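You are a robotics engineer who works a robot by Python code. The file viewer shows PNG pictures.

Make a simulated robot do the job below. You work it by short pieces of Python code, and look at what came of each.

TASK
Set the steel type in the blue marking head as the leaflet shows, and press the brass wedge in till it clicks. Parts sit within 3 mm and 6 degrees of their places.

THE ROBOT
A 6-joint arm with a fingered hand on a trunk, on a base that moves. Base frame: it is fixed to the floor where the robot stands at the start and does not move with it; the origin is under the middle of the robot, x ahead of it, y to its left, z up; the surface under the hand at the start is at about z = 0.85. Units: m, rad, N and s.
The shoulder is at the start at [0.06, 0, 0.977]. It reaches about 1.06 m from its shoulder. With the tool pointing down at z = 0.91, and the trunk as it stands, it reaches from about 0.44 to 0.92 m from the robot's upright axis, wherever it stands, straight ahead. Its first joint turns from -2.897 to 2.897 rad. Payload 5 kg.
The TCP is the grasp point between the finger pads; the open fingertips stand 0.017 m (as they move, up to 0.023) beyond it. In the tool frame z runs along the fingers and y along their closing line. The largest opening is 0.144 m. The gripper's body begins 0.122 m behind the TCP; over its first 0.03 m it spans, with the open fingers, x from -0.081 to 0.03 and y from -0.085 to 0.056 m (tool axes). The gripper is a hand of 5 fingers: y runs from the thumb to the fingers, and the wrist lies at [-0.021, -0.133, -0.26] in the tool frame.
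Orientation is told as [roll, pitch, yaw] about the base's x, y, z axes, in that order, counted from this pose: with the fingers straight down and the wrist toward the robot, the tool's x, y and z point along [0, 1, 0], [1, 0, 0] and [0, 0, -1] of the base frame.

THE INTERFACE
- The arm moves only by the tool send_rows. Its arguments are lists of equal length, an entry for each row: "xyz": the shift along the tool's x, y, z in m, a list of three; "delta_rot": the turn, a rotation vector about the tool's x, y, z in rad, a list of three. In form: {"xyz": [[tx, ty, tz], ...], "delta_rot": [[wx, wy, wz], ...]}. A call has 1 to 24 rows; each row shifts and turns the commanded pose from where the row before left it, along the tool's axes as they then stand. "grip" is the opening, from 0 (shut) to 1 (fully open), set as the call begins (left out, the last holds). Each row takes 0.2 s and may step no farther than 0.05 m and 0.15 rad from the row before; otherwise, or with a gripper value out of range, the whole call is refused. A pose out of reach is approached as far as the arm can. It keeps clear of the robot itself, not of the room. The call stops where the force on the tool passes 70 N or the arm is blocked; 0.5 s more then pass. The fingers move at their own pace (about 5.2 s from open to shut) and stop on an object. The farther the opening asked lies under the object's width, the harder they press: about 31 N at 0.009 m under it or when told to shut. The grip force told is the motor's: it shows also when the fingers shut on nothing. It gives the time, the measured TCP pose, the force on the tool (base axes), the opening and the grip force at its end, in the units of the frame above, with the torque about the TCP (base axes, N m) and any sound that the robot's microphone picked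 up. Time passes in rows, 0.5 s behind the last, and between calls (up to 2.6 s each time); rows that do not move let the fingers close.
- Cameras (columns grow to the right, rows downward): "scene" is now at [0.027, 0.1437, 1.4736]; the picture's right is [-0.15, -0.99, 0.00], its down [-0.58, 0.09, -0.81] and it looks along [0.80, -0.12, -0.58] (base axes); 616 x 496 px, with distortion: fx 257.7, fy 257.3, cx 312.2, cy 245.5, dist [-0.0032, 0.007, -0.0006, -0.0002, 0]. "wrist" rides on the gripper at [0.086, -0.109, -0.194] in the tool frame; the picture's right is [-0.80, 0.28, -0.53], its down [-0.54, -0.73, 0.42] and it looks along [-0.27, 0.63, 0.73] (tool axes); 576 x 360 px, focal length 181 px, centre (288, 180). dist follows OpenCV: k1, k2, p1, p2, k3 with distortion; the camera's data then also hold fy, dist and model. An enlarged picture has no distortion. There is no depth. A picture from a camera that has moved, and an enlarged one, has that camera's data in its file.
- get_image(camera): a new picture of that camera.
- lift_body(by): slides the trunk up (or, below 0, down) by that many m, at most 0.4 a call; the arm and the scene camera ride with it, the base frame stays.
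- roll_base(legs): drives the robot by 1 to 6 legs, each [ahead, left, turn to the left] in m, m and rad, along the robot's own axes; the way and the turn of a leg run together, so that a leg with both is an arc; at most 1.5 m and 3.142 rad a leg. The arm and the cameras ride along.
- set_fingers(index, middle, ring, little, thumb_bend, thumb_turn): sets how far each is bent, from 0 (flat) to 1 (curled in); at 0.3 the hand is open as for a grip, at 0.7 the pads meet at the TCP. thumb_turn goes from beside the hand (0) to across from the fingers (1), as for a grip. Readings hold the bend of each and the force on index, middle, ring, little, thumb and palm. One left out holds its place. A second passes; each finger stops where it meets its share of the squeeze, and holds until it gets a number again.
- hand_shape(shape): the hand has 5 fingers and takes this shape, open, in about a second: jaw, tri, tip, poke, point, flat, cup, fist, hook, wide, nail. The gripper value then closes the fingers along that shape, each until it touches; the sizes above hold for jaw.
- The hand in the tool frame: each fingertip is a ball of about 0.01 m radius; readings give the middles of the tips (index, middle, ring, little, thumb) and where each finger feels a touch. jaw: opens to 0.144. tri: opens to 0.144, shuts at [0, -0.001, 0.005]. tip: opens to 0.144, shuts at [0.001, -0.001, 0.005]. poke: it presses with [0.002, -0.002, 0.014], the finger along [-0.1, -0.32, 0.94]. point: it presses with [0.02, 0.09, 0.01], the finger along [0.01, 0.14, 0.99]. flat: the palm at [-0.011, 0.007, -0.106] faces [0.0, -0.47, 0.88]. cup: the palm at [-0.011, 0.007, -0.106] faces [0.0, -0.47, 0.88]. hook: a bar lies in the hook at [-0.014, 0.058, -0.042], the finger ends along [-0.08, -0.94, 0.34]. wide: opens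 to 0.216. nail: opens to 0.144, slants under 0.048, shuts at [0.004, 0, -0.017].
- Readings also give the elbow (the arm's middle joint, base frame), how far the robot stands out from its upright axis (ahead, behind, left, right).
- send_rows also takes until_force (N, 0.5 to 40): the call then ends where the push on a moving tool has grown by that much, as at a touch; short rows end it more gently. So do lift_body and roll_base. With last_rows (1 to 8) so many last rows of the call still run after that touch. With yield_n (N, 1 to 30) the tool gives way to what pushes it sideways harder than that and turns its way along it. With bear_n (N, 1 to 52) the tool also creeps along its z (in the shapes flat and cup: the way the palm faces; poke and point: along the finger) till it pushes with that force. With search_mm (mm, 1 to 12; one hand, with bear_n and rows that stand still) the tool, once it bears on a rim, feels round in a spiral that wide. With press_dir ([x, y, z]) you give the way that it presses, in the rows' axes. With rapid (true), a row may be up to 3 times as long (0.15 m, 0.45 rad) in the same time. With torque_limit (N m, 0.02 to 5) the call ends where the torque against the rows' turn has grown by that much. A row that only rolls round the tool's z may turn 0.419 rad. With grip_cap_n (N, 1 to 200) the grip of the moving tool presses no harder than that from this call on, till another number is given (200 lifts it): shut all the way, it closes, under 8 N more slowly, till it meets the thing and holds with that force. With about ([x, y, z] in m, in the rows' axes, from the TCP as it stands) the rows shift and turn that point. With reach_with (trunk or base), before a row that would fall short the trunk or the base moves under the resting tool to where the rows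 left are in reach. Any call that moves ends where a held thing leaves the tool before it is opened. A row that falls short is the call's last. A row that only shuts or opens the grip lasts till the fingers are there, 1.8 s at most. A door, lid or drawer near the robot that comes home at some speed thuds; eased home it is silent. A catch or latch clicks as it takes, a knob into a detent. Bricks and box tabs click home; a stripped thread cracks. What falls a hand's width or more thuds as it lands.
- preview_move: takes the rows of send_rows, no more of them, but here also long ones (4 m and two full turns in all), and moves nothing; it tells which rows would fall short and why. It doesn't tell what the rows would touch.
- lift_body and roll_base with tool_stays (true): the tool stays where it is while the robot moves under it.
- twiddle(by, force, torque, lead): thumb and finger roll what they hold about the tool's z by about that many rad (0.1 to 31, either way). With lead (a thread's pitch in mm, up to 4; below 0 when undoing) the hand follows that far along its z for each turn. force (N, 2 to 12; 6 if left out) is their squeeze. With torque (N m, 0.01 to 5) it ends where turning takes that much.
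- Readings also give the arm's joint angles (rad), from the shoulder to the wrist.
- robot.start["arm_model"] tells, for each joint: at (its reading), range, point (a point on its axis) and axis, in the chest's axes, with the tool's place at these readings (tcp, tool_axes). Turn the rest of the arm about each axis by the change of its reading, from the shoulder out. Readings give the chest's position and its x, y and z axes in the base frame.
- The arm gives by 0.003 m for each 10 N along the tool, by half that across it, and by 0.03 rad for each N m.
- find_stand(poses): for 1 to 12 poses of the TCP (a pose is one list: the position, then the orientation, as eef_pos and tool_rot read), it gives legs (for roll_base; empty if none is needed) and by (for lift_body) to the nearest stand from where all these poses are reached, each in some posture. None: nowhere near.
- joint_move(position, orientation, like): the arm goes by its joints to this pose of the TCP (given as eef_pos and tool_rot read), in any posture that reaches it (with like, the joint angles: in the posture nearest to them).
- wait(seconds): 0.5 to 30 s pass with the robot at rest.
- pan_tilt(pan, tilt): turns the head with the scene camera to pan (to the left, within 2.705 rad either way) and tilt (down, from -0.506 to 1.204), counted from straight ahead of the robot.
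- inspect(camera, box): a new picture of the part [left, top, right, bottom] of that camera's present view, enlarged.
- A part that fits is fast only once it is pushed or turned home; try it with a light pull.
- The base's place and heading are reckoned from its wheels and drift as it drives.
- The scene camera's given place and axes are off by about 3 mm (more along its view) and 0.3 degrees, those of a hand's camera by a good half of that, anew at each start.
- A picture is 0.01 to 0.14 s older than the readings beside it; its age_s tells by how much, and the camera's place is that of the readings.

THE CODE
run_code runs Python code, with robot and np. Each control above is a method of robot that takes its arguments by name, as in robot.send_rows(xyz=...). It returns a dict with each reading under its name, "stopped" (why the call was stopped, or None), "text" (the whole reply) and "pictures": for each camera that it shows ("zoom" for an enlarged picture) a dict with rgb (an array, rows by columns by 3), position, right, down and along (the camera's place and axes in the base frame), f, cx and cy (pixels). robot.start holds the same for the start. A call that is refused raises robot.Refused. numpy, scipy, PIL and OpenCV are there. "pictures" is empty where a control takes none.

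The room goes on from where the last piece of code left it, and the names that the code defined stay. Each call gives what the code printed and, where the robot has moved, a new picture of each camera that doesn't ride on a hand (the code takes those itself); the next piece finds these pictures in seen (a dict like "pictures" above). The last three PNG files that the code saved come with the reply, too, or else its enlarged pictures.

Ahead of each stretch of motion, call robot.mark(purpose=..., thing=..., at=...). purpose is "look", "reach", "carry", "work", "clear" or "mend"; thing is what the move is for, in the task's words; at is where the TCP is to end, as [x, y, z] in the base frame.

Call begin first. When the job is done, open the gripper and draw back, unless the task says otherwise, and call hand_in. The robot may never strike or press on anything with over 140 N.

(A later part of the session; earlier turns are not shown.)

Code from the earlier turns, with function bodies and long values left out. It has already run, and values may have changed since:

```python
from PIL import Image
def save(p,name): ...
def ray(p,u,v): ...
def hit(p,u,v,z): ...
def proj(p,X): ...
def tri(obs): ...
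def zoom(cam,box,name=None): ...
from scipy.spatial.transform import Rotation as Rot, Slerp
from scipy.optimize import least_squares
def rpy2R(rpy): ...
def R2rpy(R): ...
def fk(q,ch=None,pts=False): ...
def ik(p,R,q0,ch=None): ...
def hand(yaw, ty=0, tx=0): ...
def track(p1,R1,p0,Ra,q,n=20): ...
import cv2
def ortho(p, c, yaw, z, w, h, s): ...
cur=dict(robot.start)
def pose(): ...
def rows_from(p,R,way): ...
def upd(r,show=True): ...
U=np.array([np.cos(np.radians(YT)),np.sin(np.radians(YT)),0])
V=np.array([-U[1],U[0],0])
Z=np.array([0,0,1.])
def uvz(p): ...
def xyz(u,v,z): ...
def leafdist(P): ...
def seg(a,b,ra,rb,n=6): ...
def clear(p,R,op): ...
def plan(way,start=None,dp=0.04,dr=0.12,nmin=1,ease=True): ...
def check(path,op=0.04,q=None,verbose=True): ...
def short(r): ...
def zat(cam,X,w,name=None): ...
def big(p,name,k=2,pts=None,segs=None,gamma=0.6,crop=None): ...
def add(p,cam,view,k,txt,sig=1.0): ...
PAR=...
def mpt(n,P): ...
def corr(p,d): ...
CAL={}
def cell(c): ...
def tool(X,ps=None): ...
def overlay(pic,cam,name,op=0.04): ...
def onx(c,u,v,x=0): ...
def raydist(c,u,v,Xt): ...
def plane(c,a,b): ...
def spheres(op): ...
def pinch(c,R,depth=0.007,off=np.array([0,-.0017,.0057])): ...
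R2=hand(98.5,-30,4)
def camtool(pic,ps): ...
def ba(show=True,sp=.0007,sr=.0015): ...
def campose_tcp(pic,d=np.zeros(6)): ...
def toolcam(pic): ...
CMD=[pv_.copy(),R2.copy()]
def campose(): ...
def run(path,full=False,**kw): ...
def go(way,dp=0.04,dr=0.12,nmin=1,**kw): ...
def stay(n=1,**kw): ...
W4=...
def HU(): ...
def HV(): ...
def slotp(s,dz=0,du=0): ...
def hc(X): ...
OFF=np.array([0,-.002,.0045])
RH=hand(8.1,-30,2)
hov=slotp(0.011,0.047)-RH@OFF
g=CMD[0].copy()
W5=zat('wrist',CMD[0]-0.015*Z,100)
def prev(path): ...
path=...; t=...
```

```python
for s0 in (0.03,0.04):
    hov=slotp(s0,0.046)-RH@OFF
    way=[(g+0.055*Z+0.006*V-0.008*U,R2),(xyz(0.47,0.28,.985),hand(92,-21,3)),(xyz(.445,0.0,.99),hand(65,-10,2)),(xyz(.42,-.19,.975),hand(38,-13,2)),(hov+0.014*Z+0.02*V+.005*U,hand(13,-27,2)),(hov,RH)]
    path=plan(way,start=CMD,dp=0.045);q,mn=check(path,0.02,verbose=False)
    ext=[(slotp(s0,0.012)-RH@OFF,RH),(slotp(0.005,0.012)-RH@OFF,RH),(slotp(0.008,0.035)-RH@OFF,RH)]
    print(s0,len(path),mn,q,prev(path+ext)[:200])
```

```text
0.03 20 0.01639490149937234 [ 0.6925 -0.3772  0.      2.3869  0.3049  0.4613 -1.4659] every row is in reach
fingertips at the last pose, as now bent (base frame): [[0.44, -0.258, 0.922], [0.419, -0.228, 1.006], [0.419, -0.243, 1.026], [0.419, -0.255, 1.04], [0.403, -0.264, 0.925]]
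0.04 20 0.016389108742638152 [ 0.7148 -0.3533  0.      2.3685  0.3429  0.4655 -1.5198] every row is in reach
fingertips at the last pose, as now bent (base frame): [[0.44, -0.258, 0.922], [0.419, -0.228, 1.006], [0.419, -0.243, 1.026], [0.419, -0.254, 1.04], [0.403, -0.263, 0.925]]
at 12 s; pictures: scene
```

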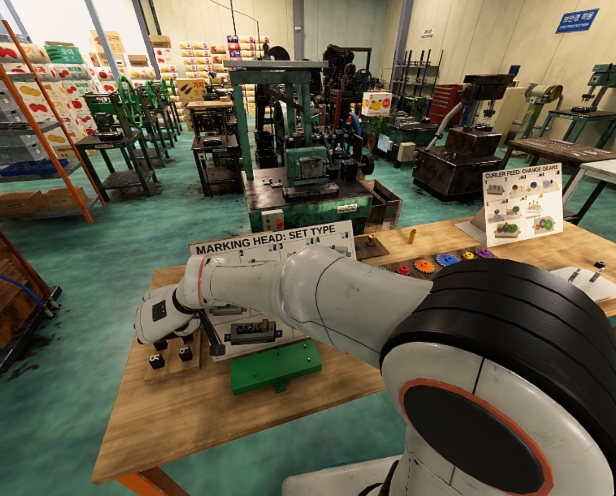

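```python
s0=0.024;hov=slotp(s0,0.046)-RH@OFF
way=[(g+0.055*Z+0.006*V-0.008*U,R2),(xyz(0.47,0.28,.985),hand(92,-21,3)),(xyz(.445,0.0,.99),hand(65,-10,2)),(xyz(.42,-.19,.975),hand(38,-13,2)),(hov+0.014*Z+0.018*V+.005*U,hand(13,-26,2)),(hov,RH)]
path=plan(way,start=CMD,dp=0.045);t=prev(path);print(t[:100])
if t.startswith('every'):
    r=run(path)
    W6=zat('wrist',slotp(0.03,0.01),150);big(W6,'a.png')
    W7=zat('wrist',slotp(0.024,0.02),96);big(W7,'b.png',gamma=.45)
    S6=zat('scene',slotp(0.03,0.01),70);big(S6,'c.png')
```

```text
every row is in reach
fingertips at the last pose, as now bent (base frame): [[0.442, -0.274, 0.933]
t 16.9 stop None uvz [ 0.3807 -0.335   0.937 ] rot [-0.522, 0.032, 0.145] F [0.4, 0.2, -1.4] T [-0.02, -0.01, -0.01] w 0.0176 ff 18.4 [15.7, 0.0, 0.1, 0.0, 15.7, 0.0]
  cmd [ 0.3811 -0.334   0.9412] read-cmd [-0.5 -1.  -4.2] cam-cmd [-1.3  0.4 -2. ] rot [ 0.0001 -0.0038  0.0024] tips [0.0006, 0.0161, 0.0048] [-0.0007, -0.0216, 0.0035] [('touch', [[0.0006, 0.0085, 0.0058], None, None, None, [0.0001, -0.013, 0.0041]])]
at 17 s; pictures: scene, a.png, b.png, c.png
```

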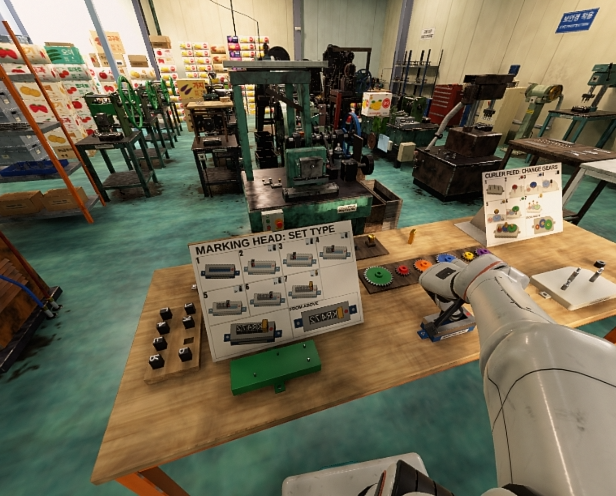

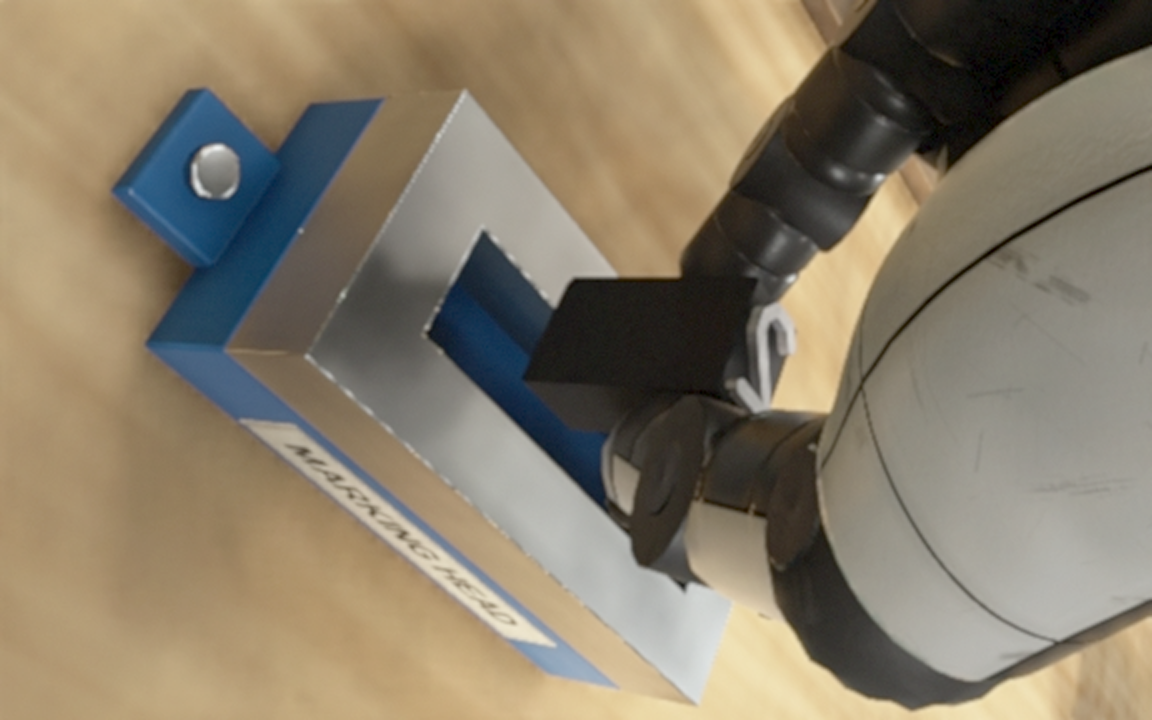

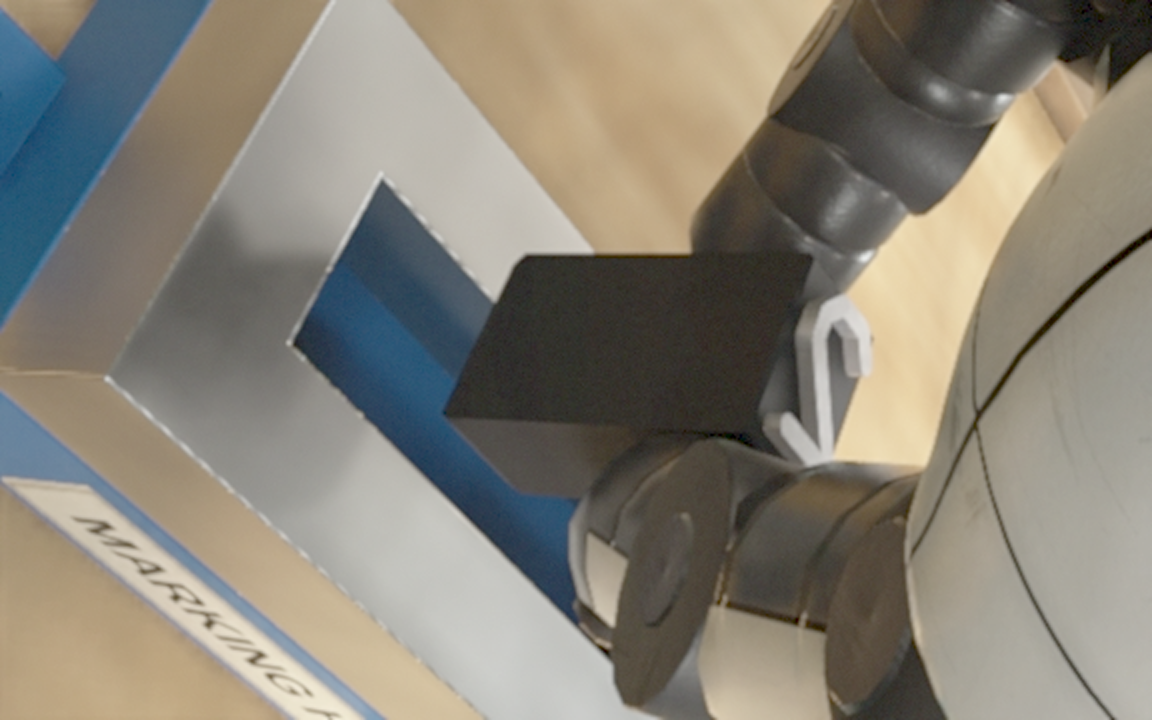

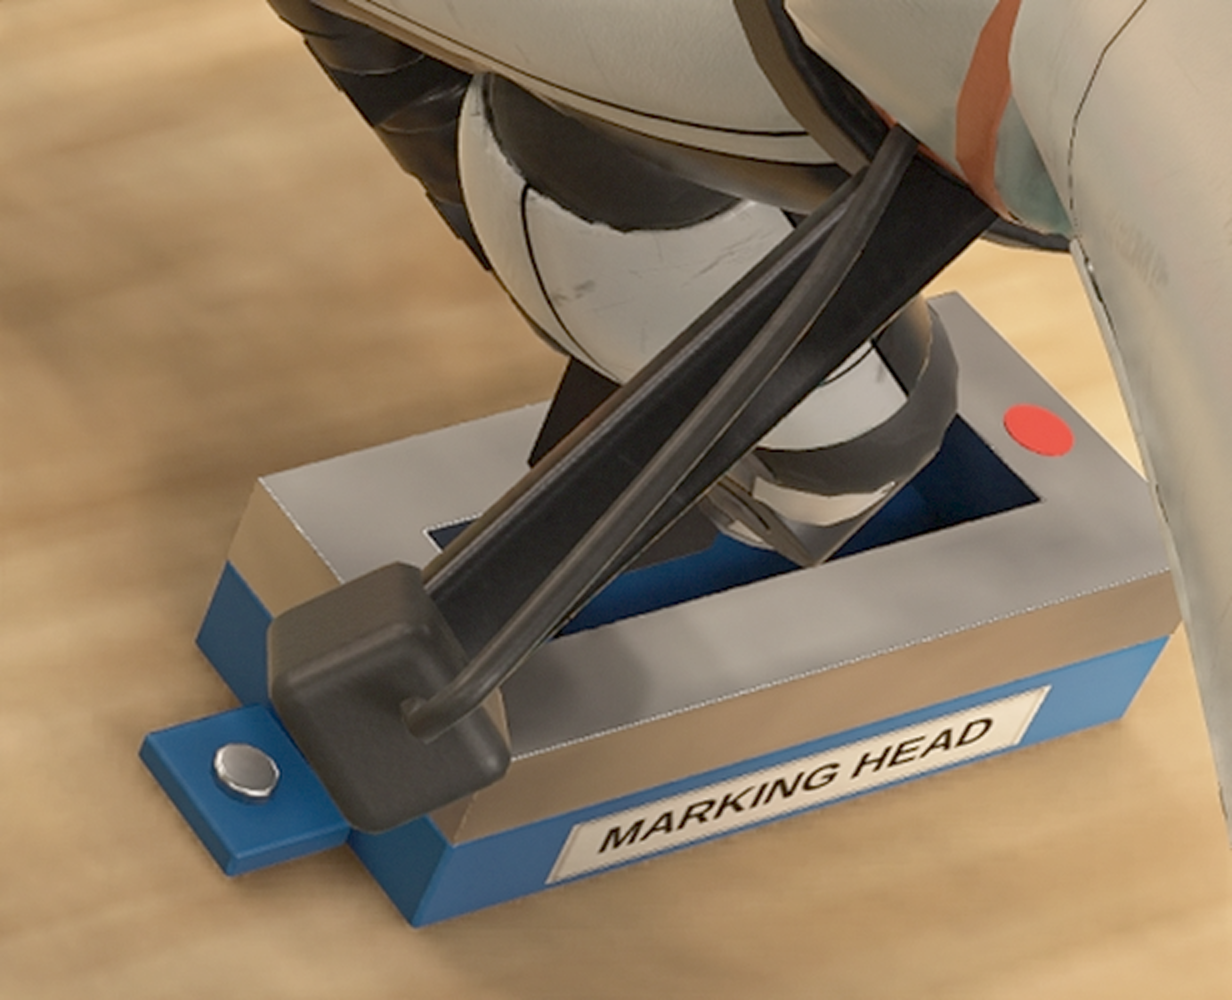

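```python
add(W6,'w','w6',2,'HtFL 465 88;HtNL 307 356;HbFL 309 103;HbNL 146 344;HtNR 697 704;HsNR 685 590')
add(W7,'w','w6',2,'HsFL 382 176;HsNL 291 344;HtNL 107 377')
add(S6,'s','s6',2,'HtFL 259 478;HbFL 194 642;HbNL 416 927;HbNR 1121 719;HsFL 426 530;HsNR 1043 501;HtFR 956 290')
add(W4,'w','w4',2,'PpNR 135 132;PpFR 233 240;PtNR 373 135;PtFR 455 237;2pNL 481 237;2pNR 393 409;4pFR 809 280')
add(W5,'w','w5',2,'PpNR 37 132;PpFR 138 233;PtNR 254 134;PtFR 338 232;2pNL 390 233;2pNR 299 401;2pFR 378 479;FpFR 582 72')
ba(sp=.001,sr=.002)
p4,R4=campose_tcp(W4,CAL['w4']);p6,R6=campose_tcp(W6,CAL['w6'])
print('tcp at grasp',uvz(p4),'lifted',uvz(campose_tcp(W5,CAL['w5'])[0]),'now',uvz(p6),'cmd',uvz(CMD[0]),Rot.from_matrix(R6@CMD[1].T).as_rotvec())
bt=tool(cell('2')-0.042*Z,(p4,R4));print('bottom in tool at grasp',bt,'-> now',hc(p6+R6@bt))
def fitbox(pics,X0,dims,ps=None,ymid=None,fixh=False,sy=.0005,pin=None):
    # box frame: origin at the bottom middle, axes = head's u, v(left), z.  pics: list of (corrected pic,k,{name:uv})
    B=np.array([HU(),HV(),Z]).T
    def pt(x,n): return x[:3]+B@Rot.from_rotvec(x[3:6]).as_matrix()@np.array([dims[0]*(1 if n[1]=='F' else -1),dims[1]*(1 if n[2]=='L' else -1),x[6] if n[0]=='t' else 0])
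    def f(x):
        r=[]
        for c,k,d in pics:
            for n,uv in d.items(): r+=list((proj(c,pt(x,n))-((np.array(uv)+.5)/k-.5))/0.8)
        r.append((x[6]-dims[2])/(1e-4 if fixh else .002))
        if ymid is not None:
            Rb=B@Rot.from_rotvec(x[3:6]).as_matrix();P=ps[0]+ps[1]@np.array([0,ymid,.0048]);r.append(((P-x[:3])@Rb[:,0])/sy)
        return np.array(r)
    s=least_squares(f,np.r_[X0,0,0,0,dims[2]],x_scale=[1e-3]*3+[.02]*3+[1e-3]);x=s.x
    sd=np.sqrt(np.diag(np.linalg.pinv(s.jac.T@s.jac)))
    print('bottom (u,s,z) mm',hc(x[:3]).round(2),'tilt deg about u,v,z',np.degrees(x[3:6]).round(2),'h',round(x[6],4),'sd',(sd[:3]*1e3).round(2),np.degrees(sd[3:6]).round(2),'res',s.fun.round(1))
    return x[:3],B@Rot.from_rotvec(x[3:6]).as_matrix()
d={'tFL':(813,254),'tNL':(756,432),'bFL':(526,255),'bNL':(446,414),'bNR':(524,493)}
pics=[(corr(W7,CAL['w']+CAL['w6']),2,d)]
fitbox(pics,slotp(.024,.01),(PAR['tb'],PAR['ta'],.041))
fitbox(pics,slotp(.024,.01),(PAR['tb'],PAR['ta'],.041),(p6,R6),-.0021)
Xb,Rb=fitbox(pics+[(corr(S6,CAL['s']+CAL['s6']),2,{'bFL':(528,462),'bNR':(712,549)})],slotp(.024,.01),(PAR['tb'],PAR['ta'],.041),(p6,R6),-.0021)
```

```text
{'tx': (0.4283, 0.0011), 'ty': (0.4024, 0.0013), 'tyaw': (0.1474, 0.0021), 'pu': (0.0501, 0.0002), 'pv': (0.0641, 0.0002), 'zt': (0.9005, 0.0019), 'zp': (0.8709, 0.002), 'ta': (0.0079, 0.0001), 'tb': (0.0109, 0.0001), 'pa': (0.0089, 0.0001), 'pb': (0.0119, 0.0001), 'hx': (0.4201, 0.0014), 'hy': (-0.2538, 0.0016), 'hyaw': (0.1415, 0.0025), 'hz': (0.8916, 0.0022), 'hb': (0.8504, 0.0023), 'sw': (0.0114, 0.0001), 'sl': (0.0974, 0.0006), 'hw': (0.0277, 0.0001), 'hl0': (0.0189, 0.0002), 'hl1': (0.1157, 0.0006)}
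{'s': array([-0.0039, -0.0007,  0.0003, -0.0019,  0.0011, -0.0002]), 'w': array([ 0.0004,  0.0004,  0.0005,  0.0001, -0.001 , -0.0022])}
{'s0': array([-0.0004, -0.0003, -0.0001, -0.0002,  0.0005,  0.0002]), 's2': array([-0.0002, -0.0001,  0.0001, -0.0002, -0.    ,  0.    ]), 's6': array([-0.0001,  0.0001, -0.    , -0.0001, -0.0002, -0.0003]), 'w0': array([ 0.001 ,  0.0007, -0.0004,  0.0003,  0.0008, -0.0006]), 'w1': array([-0.0006, -0.0008, -0.    , -0.0001, -0.0018, -0.0001]), 'w2': array([ 0.0005, -0.0007,  0.0001,  0.0008,  0.0007, -0.0001]), 'w4': array([ 0.    ,  0.0005,  0.0004, -0.0003, -0.0006, -0.0003]), 'w5': array([-0.0004,  0.0009, -0.0002, -0.0007,  0.0007, -0.0009]), 'w6': array([-0.0002, -0.0004,  0.0002,  0.0001, -0.0006,  0.0007])}
rms 0.5458341401023051 []
tcp at grasp [0.5308 0.3373 0.8964] lifted [0.5316 0.337  0.9158] now [ 0.3801 -0.3333  0.9388] cmd [ 0.3811 -0.334   0.9412] [ 0.001  -0.0037  0.0022]
bottom in tool at grasp [ 0.0168 -0.0002  0.0342] -> now [ 0.8771 22.8032  9.2628]
bottom (u,s,z) mm [ 0.75 23.68 11.03] tilt deg about u,v,z [-0.12  1.14 -0.05] h 0.04 sd [1.   1.24 1.3 ] [0.87 0.52 0.54] res [ 2.2 -0.4 -2.1 -0.5 -0.8 -0.2  2.4  2.2 -1.7 -1.1 -0.5]
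bottom (u,s,z) mm [-0.2  22.08 12.56] tilt deg about u,v,z [ 0.11  1.22 -0.22] h 0.0395 sd [0.6  0.76 0.77] [0.85 0.51 0.52] res [ 2.4 -0.8 -2.2 -0.1 -0.5 -0.9  2.2  2.3 -1.9 -0.3 -0.7 -0.8]
bottom (u,s,z) mm [-0.37 21.86 12.74] tilt deg about u,v,z [ 0.34  1.39 -0.39] h 0.0394 sd [0.48 0.57 0.64] [0.72 0.45 0.46] res [ 2.3 -0.7 -2.2 -0.2 -0.6 -0.8  2.1  2.3 -2.2 -0.   0.3  0.  -0.5 -0.8 -0.8 -0.6]
at 17 s; pictures: none, as the robot has not moved
```

```python
from scipy.ndimage import map_coordinates,gaussian_filter
def prep(p,s=1.0): return gaussian_filter((np.asarray(p['rgb'])/255.)**0.8,(s,s,0))
def edgepts(im,c,A,B,rng=3.0,n=10,thr=0.006):
    a,b=proj(c,A),proj(c,B);t=(b-a)/np.linalg.norm(b-a);nn=np.array([-t[1],t[0]]);o=np.arange(-rng,rng+.01,.1);out=[]
    Lh=min(np.linalg.norm(b-a)/n/2,6)
    for s in (np.arange(n)+.5)/n:
        m=a+(b-a)*s
        if not(3<m[0]<im.shape[1]-4 and 3<m[1]<im.shape[0]-4): continue
        P=m+o[:,None,None]*nn+np.linspace(-Lh,Lh,7)[None,:,None]*t
        pr=np.stack([map_coordinates(im[...,k],[P[...,1],P[...,0]],order=3,prefilter=False,mode='nearest').mean(1) for k in range(3)],1)
        gr=np.linalg.norm(np.gradient(pr,.1,axis=0),axis=1);i=gr.argmax()
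        if gr[i]>thr and 1<i<len(o)-2: out.append(m+o[i]*nn)
    return np.array(out).reshape(-1,2)
def lineres(c,A,B,pts):
    a,b=proj(c,A),proj(c,B);t=(b-a)/np.linalg.norm(b-a);return (pts-a)@np.array([-t[1],t[0]])
def fitedges(views,X0,R0_,dims,ps=None,ymid=None,sy=.0005,sh=.002,name='a.png',crop=None,rngs=(5,3,2),prior=None):
    B=np.array([HU(),HV(),Z]).T
    def pt(x,n): return x[:3]+B@Rot.from_rotvec(x[3:6]).as_matrix()@np.array([dims[0]*(1 if n[1]=='F' else -1),dims[1]*(1 if n[2]=='L' else -1),x[6] if n[0]=='t' else 0])
    x=np.r_[X0,Rot.from_matrix(B.T@R0_).as_rotvec(),dims[2]];ims=[prep(c) for c,_ in views]
    for rng in rngs:
        E=[]
        for (c,ed),im in zip(views,ims):
            for a,b,s0,s1 in ed:
                A_,B_=pt(x,a),pt(x,b);E.append((c,a,b,edgepts(im,c,A_+(B_-A_)*s0,A_+(B_-A_)*s1,rng,n=8)))
        def f(x):
            r=[]
            for c,a,b,P in E: r+=list(lineres(c,pt(x,a),pt(x,b),P)/0.7)
            r.append((x[6]-dims[2])/sh)
            if ymid is not None:
                Rb=B@Rot.from_rotvec(x[3:6]).as_matrix();P=ps[0]+ps[1]@np.array([0,ymid,.0048]);r.append(((P-x[:3])@Rb[:,0])/sy)
            if prior is not None: r+=list((x[:3]-prior[0])/prior[1])
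            return np.array(r)
        s=least_squares(f,x,x_scale=[1e-3]*3+[.02]*3+[1e-3],loss='soft_l1');x=s.x
    sd=np.sqrt(np.diag(np.linalg.pinv(s.jac.T@s.jac)))
    print('bottom (u,s,z) mm',hc(x[:3]).round(2),'tilt u,v,z',np.degrees(x[3:6]).round(2),'h',round(x[6],4),'sd',(sd[:3]*1e3).round(2),np.degrees(sd[3:6]).round(2),[(a+b,len(P),round(float(lineres(c,pt(x,a),pt(x,b),P).mean()),1) if len(P) else None) for c,a,b,P in E])
    if name:
        c=views[0][0];k=3;im=cv2.resize((255*(np.asarray(c['rgb'])/255.)**.45).astype(np.uint8),None,fx=k,fy=k,interpolation=cv2.INTER_CUBIC);F=lambda uv:tuple(np.round(((uv+.5)*k-.5)*16).astype(int))
        for c_,a,b,P in E:
            if c_ is c:
                cv2.line(im,F(proj(c,pt(x,a))),F(proj(c,pt(x,b))),(0,255,0),1,cv2.LINE_AA,4)
                for q in P: cv2.circle(im,F(q),30,(255,0,0),-1,cv2.LINE_AA,4)
        m=(proj(c,(pt(x,'bNL')+pt(x,'tFR'))/2)*k).astype(int)
        Image.fromarray(im[max(0,m[1]-330):m[1]+330,max(0,m[0]-450):m[0]+450]).save(name)
    return x[:3],B@Rot.from_rotvec(x[3:6]).as_matrix()
c7=corr(W7,CAL['w']+CAL['w6'])
ed=[('bFL','tFL',.04,.9),('bNL','tNL',.05,.6),('bNR','tNR',.02,.16),('bFL','bNL',.12,.92),('bNL','bNR',.1,.9),('tFL','tNL',.05,.85)]
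TD=(PAR['tb'],PAR['ta'],.040)
fitedges([(c7,ed)],Xb,Rb,TD,name=None)
Xb,Rb=fitedges([(c7,ed)],Xb,Rb,TD,(p6,R6),-.0021)
big(c7,'b.png',segs=[(mpt('Hs'+a,PAR),mpt('Hs'+b,PAR)) for a,b in[('FL','FR'),('FL','NL'),('NL','NR')]])
```

```text
bottom (u,s,z) mm [-0.48 21.69 12.02] tilt u,v,z [-1.86  0.11 -0.42] h 0.0415 sd [0.5  0.68 0.7 ] [0.97 0.55 0.26] [('bFLtFL', 8, 0.1), ('bNLtNL', 8, -0.0), ('bNRtNR', 8, 0.2), ('bFLbNL', 8, 0.2), ('bNLbNR', 6, -0.4), ('tFLtNL', 5, 0.0)]
bottom (u,s,z) mm [-0.35 21.95 11.76] tilt u,v,z [-1.8   0.22 -0.44] h 0.0415 sd [0.44 0.61 0.6 ] [0.96 0.53 0.26] [('bFLtFL', 8, 0.0), ('bNLtNL', 8, 0.0), ('bNRtNR', 8, 0.2), ('bFLbNL', 8, 0.2), ('bNLbNR', 6, -0.4), ('tFLtNL', 5, -0.0)]
at 17 s; pictures: a.png, b.png
```

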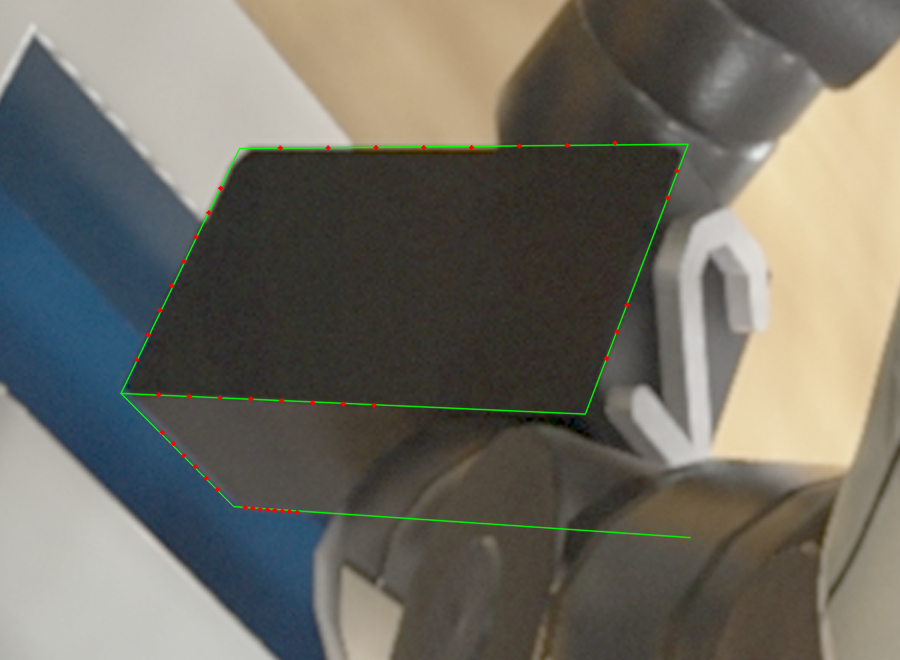

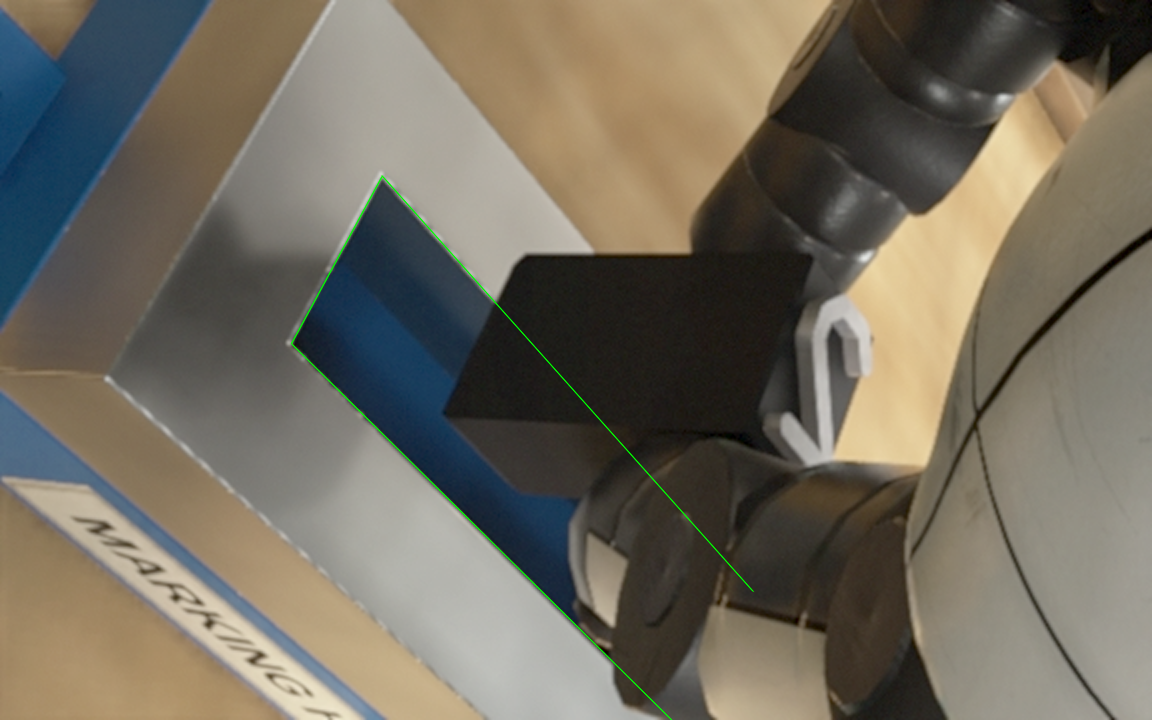

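```python
def hv(du=0,ds=0,dz=0): return (du*HU()-ds*HV()+dz*Z)*1e-3
p0=CMD[0].copy()
r=go([(p0+hv(.2,-6,-9),RH),(p0+hv(.2,-10,-28),RH)],dp=0.005,until_force=3)
W8=zat('wrist',slotp(0.012,0.008),110);big(W8,'a.png',gamma=.5)
```

```text
t 19.3 stop stopped in row 8: the force on the tool changed by as much as was asked; the commanded pose now lies on the row's line, as far along as the tool got uvz [ 0.3812 -0.3233  0.9107] rot [-0.522, 0.032, 0.145] F [-0.2, -0.2, 1.3] T [-0.01, -0.07, -0.01] w 0.0177 ff 17.8 [18.2, 0.1, 0.0, 0.0, 16.2, 0.0]
time: 19.3
eef_pos: [0.4248, -0.2634, 0.9107]
tool_rot: [-0.522, 0.032, 0.145]
force: [-0.2, -0.2, 1.3]
ft_torque: [-0.01, -0.07, -0.01]
grip_width: 0.0177
finger_force: 17.8
shape: tip
bend: [0.66, 1.0, 1.0, 1.0, 0.64, 1.0]
finger forces: [18.2, 0.1, 0.0, 0.0, 16.2, 0.0]
fingertips: [[0.0006, 0.0161, 0.0048], [-0.0119, -0.003, -0.0828], [-0.0353, -0.006, -0.0934], [-0.0514, -0.0081, -0.1], [-0.0007, -0.0216, 0.0035]]
touch: [[0.0018, 0.0107, 0.0071], -, -, -, [-0.0013, -0.0135, 0.0039]]
joint angles: [0.658, -0.377, 0.0, 2.466, 0.382, 0.365, -1.477]
elbow: [-0.017, 0.0566, 1.3206]
joints allow a turn about the tool's z of: [0.0, -1.92]
trunk travel left (down, up): [-0.386, 0.204]
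robot x, y, heading: [0.0002, 0.0019, 0.001]
stands out: [0.482, 0.319, 0.319, 0.319]
chest position: [0.0004, 0.0003, 0.9758]
chest axes: [[1.0, 0.0, 0.0], [0.0, 1.0, -0.0001], [0.0, 0.0001, 1.0]]
head pan, tilt: [-0.148, 0.621]
stopped in row 8: the force on the tool changed by as much as was asked; the commanded pose now lies on the row's line, as far along as the tool got
  cmd [ 0.3811 -0.3236  0.9118] read-cmd [ 0.1  0.3 -1.1] cam-cmd [-0.1 -0.2  0.5] rot [-0.0008 -0.0001 -0.0001] tips [0.0006, 0.0161, 0.0048] [-0.0007, -0.0216, 0.0035] [('touch', [[0.0018, 0.0107, 0.0071], None, None, None, [-0.0013, -0.0135, 0.0039]]), ('stopped in row 8', "the force on the tool changed by as much as was asked; the commanded pose now lies on the row's line, as far along as the tool got")]
at 19 s; pictures: scene, a.png
```

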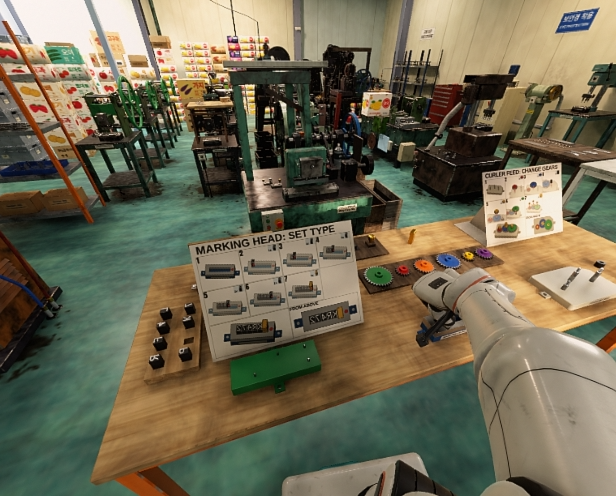

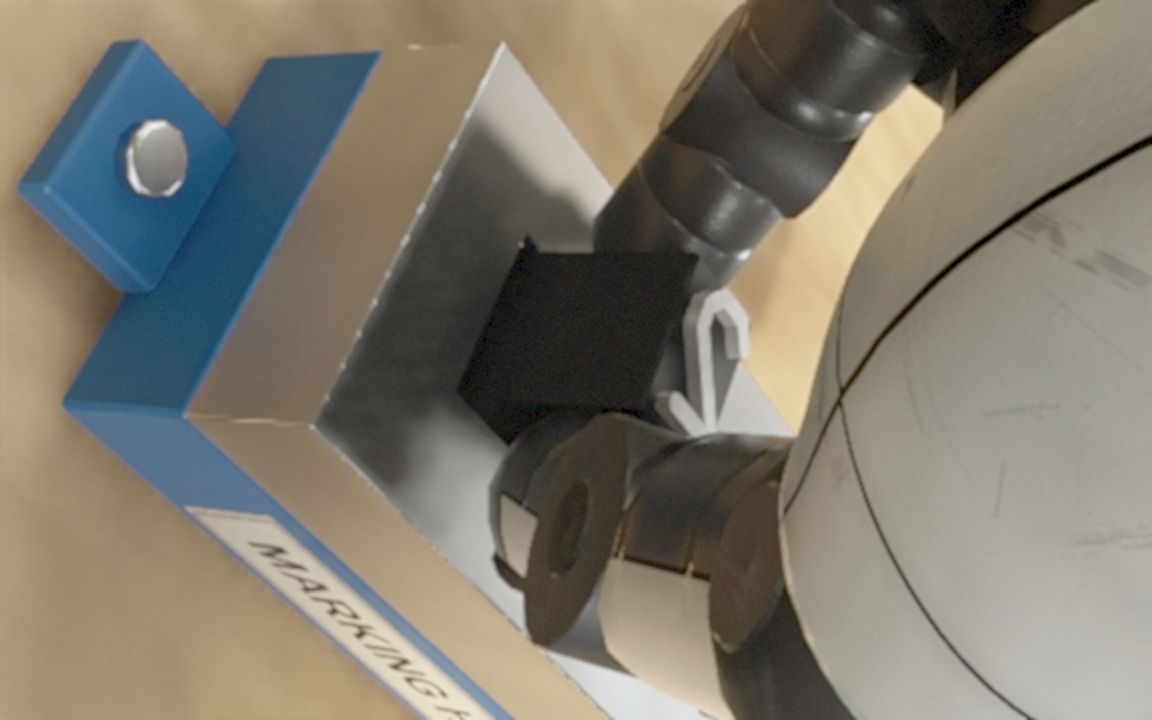

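```python
def viewfit(pic,txt,k=2,cam='w',extra=()):
    O=[]
    for p_,t_ in ((pic,txt),)+tuple(extra):
        for it in t_.split(';'):
            n,x,y=it.split();O.append((p_,mpt(n,PAR),(np.array([float(x),float(y)])+.5)/k-.5))
    def f(d): return np.r_[np.concatenate([(proj(corr(p_,CAL[cam]+d),X)-uv)/.7 for p_,X,uv in O]),d/[.0012,.0012,.0012,.0025,.0025,.0025]]
    s=least_squares(f,np.zeros(6),x_scale=1e-3);print('view',s.x,'res',np.abs(s.fun).max().round(1));return s.x
d8=viewfit(W8,'HtFL 501 41;HtNL 314 425;HbFL 267 58;HbNL 62 405;HsFL 527 233;HsNL 456 390')
p8,R8=campose_tcp(W8,d8);print('tcp',hc(p8),'moved',hc(p8)-hc(p6))
Xp=p8+R8@tool(Xb,(p6,R6));print('pred',hc(Xp))
ed=[('bFL','tFL',.45,.9),('bNL','tNL',.45,.6),('tFL','tNL',.05,.85)]
X8,R8b=fitedges([(corr(W8,CAL['w']+d8),ed)],Xp,Rb,(TD[0],TD[1],.0415),(p8,R8),-.0021,sh=1e-4,prior=(Xp,.0005))
```

```text
view [-0.0011 -0.0002 -0.0008  0.0002 -0.0002  0.0038] res 1.5
tcp [ 2.3721  9.5426 20.004 ] moved [  0.1116 -10.7011 -27.2376]
pred [ -0.1889  11.175  -15.4881]
bottom (u,s,z) mm [ -0.32  11.3  -15.73] tilt u,v,z [-1.5   0.44 -0.82] h 0.0415 sd [0.39 0.42 0.45] [0.83 0.67 0.52] [('bFLtFL', 8, 0.0), ('bNLtNL', 5, -0.0), ('tFLtNL', 4, 0.0)]
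at 19 s; pictures: a.png
```

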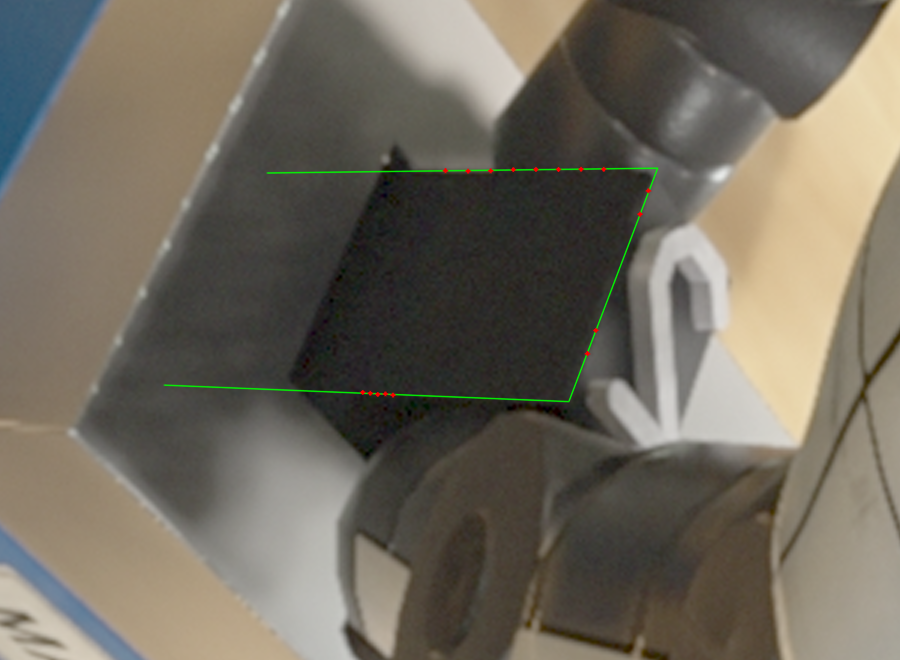

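```python
def onplane(c,u,v,P0,n):
    o,d=ray(c,u,v);return o+d*((P0-o)@n)/(d@n)
for uv in [(345,263),(460,371)]: print(hc(onplane(c7,uv[0]/2-.25,uv[1]/2-.25,mpt('HsFL',PAR),HU())))
c6=corr(W6,CAL['w']+CAL['w6']);print('steel bottom',hc(onplane(c6,223/2,349/2,mpt('HtNL',PAR),HU())))
c8=corr(W8,CAL['w']+d8)
for uv in [(596,222),(592,250)]: print('finger edge',hc(onplane(c8,uv[0]/2,uv[1]/2,p8+R8@[0,.0161,0],R8[:,1])))
S8=zat('scene',slotp(0.02,0.01),50);big(S8,'a.png')
```

```text
[ 11.3536  17.8843 -19.1499]
[ 11.3536  42.1113 -16.8357]
steel bottom [-27.671  -19.0858 -20.0013]
finger edge [18.0164  6.5303  4.5736]
finger edge [17.9043 12.7484  0.498 ]
at 19 s; pictures: a.png
```

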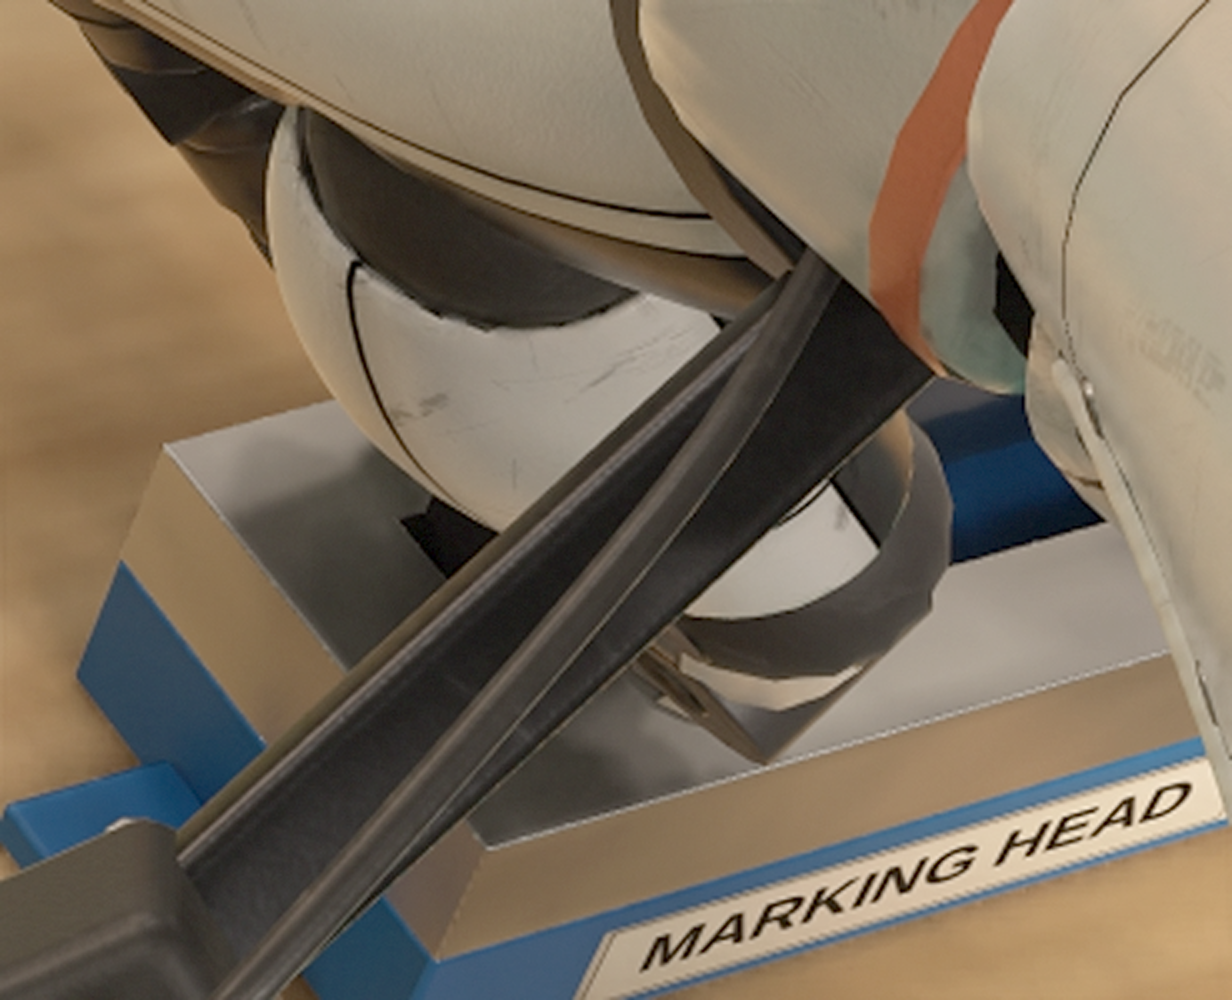

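```python
CMD[:]=[p8.copy(),RH]
p0=CMD[0].copy()
r=run([(p0+hv(.1,-.8,.9),RH),(p0+hv(.1,-2.4,.9),RH),(p0+hv(.1,-3.6,.9),RH)],until_force=3)
W9=zat('wrist',slotp(0.012,0.008),110);big(W9,'a.png',gamma=.5)
```

```text
t 20.2 stop None uvz [ 0.3794 -0.3225  0.9111] rot [-0.522, 0.032, 0.145] F [-0.3, -0.3, -1.2] T [-0.01, -0.01, -0.02] w 0.0177 ff 17.3 [16.1, 0.0, 0.1, 0.0, 16.1, 0.0]
  cmd [ 0.3804 -0.319   0.9125] read-cmd [-1.  -3.5 -1.4] cam-cmd [ 0.8 -0.5  0.1] rot [ 0.0002 -0.0036  0.0031] tips [0.0006, 0.0161, 0.0048] [-0.0007, -0.0216, 0.0035] [('touch', [[0.0011, 0.0095, 0.0056], None, None, None, [-0.0004, -0.0131, 0.0046]])]
at 20 s; pictures: scene, a.png
```

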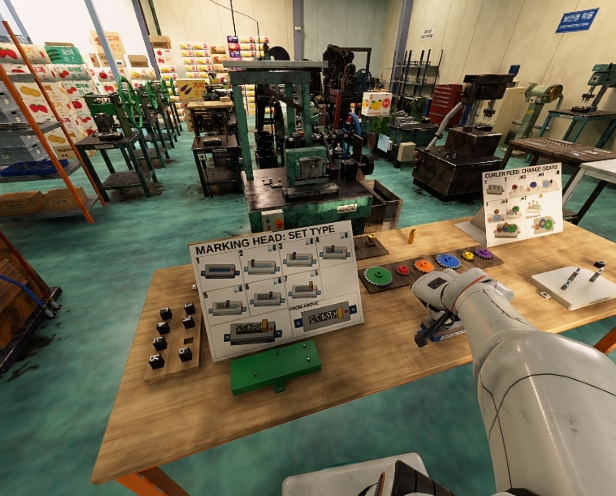

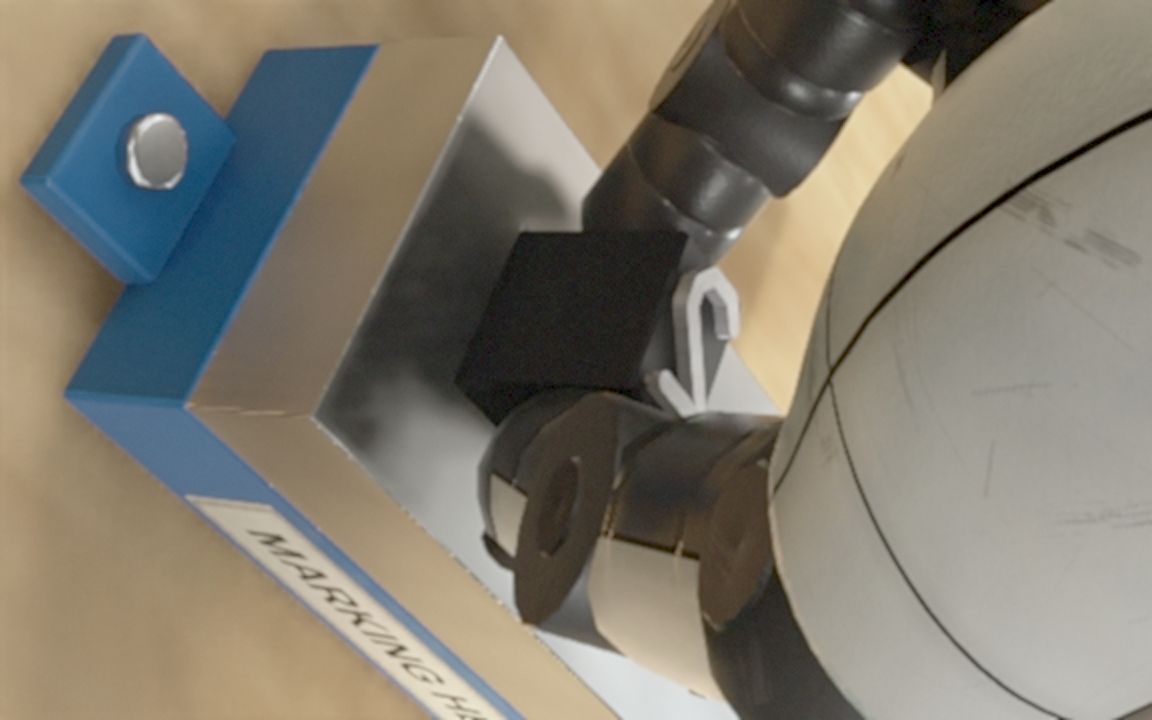

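```python
robot.mark(purpose='clear',thing='steel type 2',at=(CMD[0]+hv(0,8,28)).tolist())
r=stay(1,grip=0.032/0.144)
W10=zat('wrist',slotp(0.012,0.008),110);big(W10,'a.png',gamma=.5)
for ty in(-8,0,8):
    R7=hand(-81.5,ty,-6);g7=pinch('7',R7,.0075,OFF);q,e=ik(g7,R7,[-.9,.9,0,.7,-1.4,2.4,1.3]);print(ty,q,e,[round(float(clear(g7+Z*d,R7,.032)[0]),4) for d in (0,.02,.04,.06,.08)],ik(g7+.06*Z+.01*V,R7,q))
    RH=hand(-171.9,ty,-4);print('   ',ik(slotp(.025,.02),RH,[.46,.36,0,1.64,-1.03,2.14,1.96]),ik(slotp(.025,.06),RH,[.46,.36,0,1.64,-1.03,2.14,1.96]))
```

```text
t 22.3 stop None uvz [ 0.3796 -0.3224  0.9116] rot [-0.522, 0.032, 0.145] F [-0.7, 0.6, -0.1] T [-0.01, 0.0, -0.04] w 0.0331 ff 0.1 [0.1, 0.0, 0.0, 0.1, 0.0, 0.0]
  cmd [ 0.3804 -0.319   0.9125] read-cmd [-0.8 -3.3 -0.9] cam-cmd [ 1.1 -0.3  0.5] rot [ 0.0004 -0.0033  0.0031] tips [0.0018, 0.0256, 0.0062] [0.0, -0.0279, 0.004] [('mean force', [0.12, -0.06, -0.49])]
-8 [-0.8566  1.0896  0.      0.4859 -1.8485  2.8623  0.7873] 0.02449121059769968 [0.0151, 0.0113, 0.0104, 0.0106, 0.0102] (array([-0.8691,  0.9837,  0.    ,  0.5376, -1.8618,  2.8623,  0.7686]), np.float64(0.044546840790483135))
    (array([ 0.4869,  0.4433,  0.    ,  1.5087, -1.185 ,  2.3464,  1.6157]), np.float64(3.12838056693242e-10)) (array([ 0.4869,  0.4151,  0.    ,  1.4499, -1.311 ,  2.5063,  1.4702]), np.float64(3.8055906956855183e-13))
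0 [-0.8857  1.119   0.      0.4329 -1.9072  2.8623  0.8477] 0.0008418747291001886 [0.0107, 0.0096, 0.0096, 0.0097, 0.0096] (array([-0.8984,  1.0086,  0.    ,  0.4912, -1.9208,  2.8623,  0.8277]), np.float64(0.02030976500705865))
    (array([ 0.4345,  0.3868,  0.    ,  1.5919, -1.1658,  2.224 ,  1.8139]), np.float64(8.903194650294192e-14)) (array([ 0.4344,  0.3562,  0.    ,  1.5345, -1.2678,  2.3653,  1.6866]), np.float64(1.394873559421579e-09))
8 [-0.9192  0.931   0.      0.7814 -1.5241  2.3734  1.4395] 6.2410449529268105e-15 [0.0085, 0.0085, 0.0091, 0.0089, 0.0094] (array([-0.9292,  0.9969,  0.    ,  0.5193, -1.8595,  2.7385,  1.0279]), np.float64(1.3999087557758087e-10))
    (array([ 0.3792,  0.3406,  0.    ,  1.6715, -1.1738,  2.126 ,  2.0003]), np.float64(1.7955966750894107e-12)) (array([ 0.3792,  0.3068,  0.    ,  1.6164, -1.2604,  2.2552,  1.882 ]), np.float64(1.223858061749059e-10))
at 22 s; pictures: scene, a.png
```

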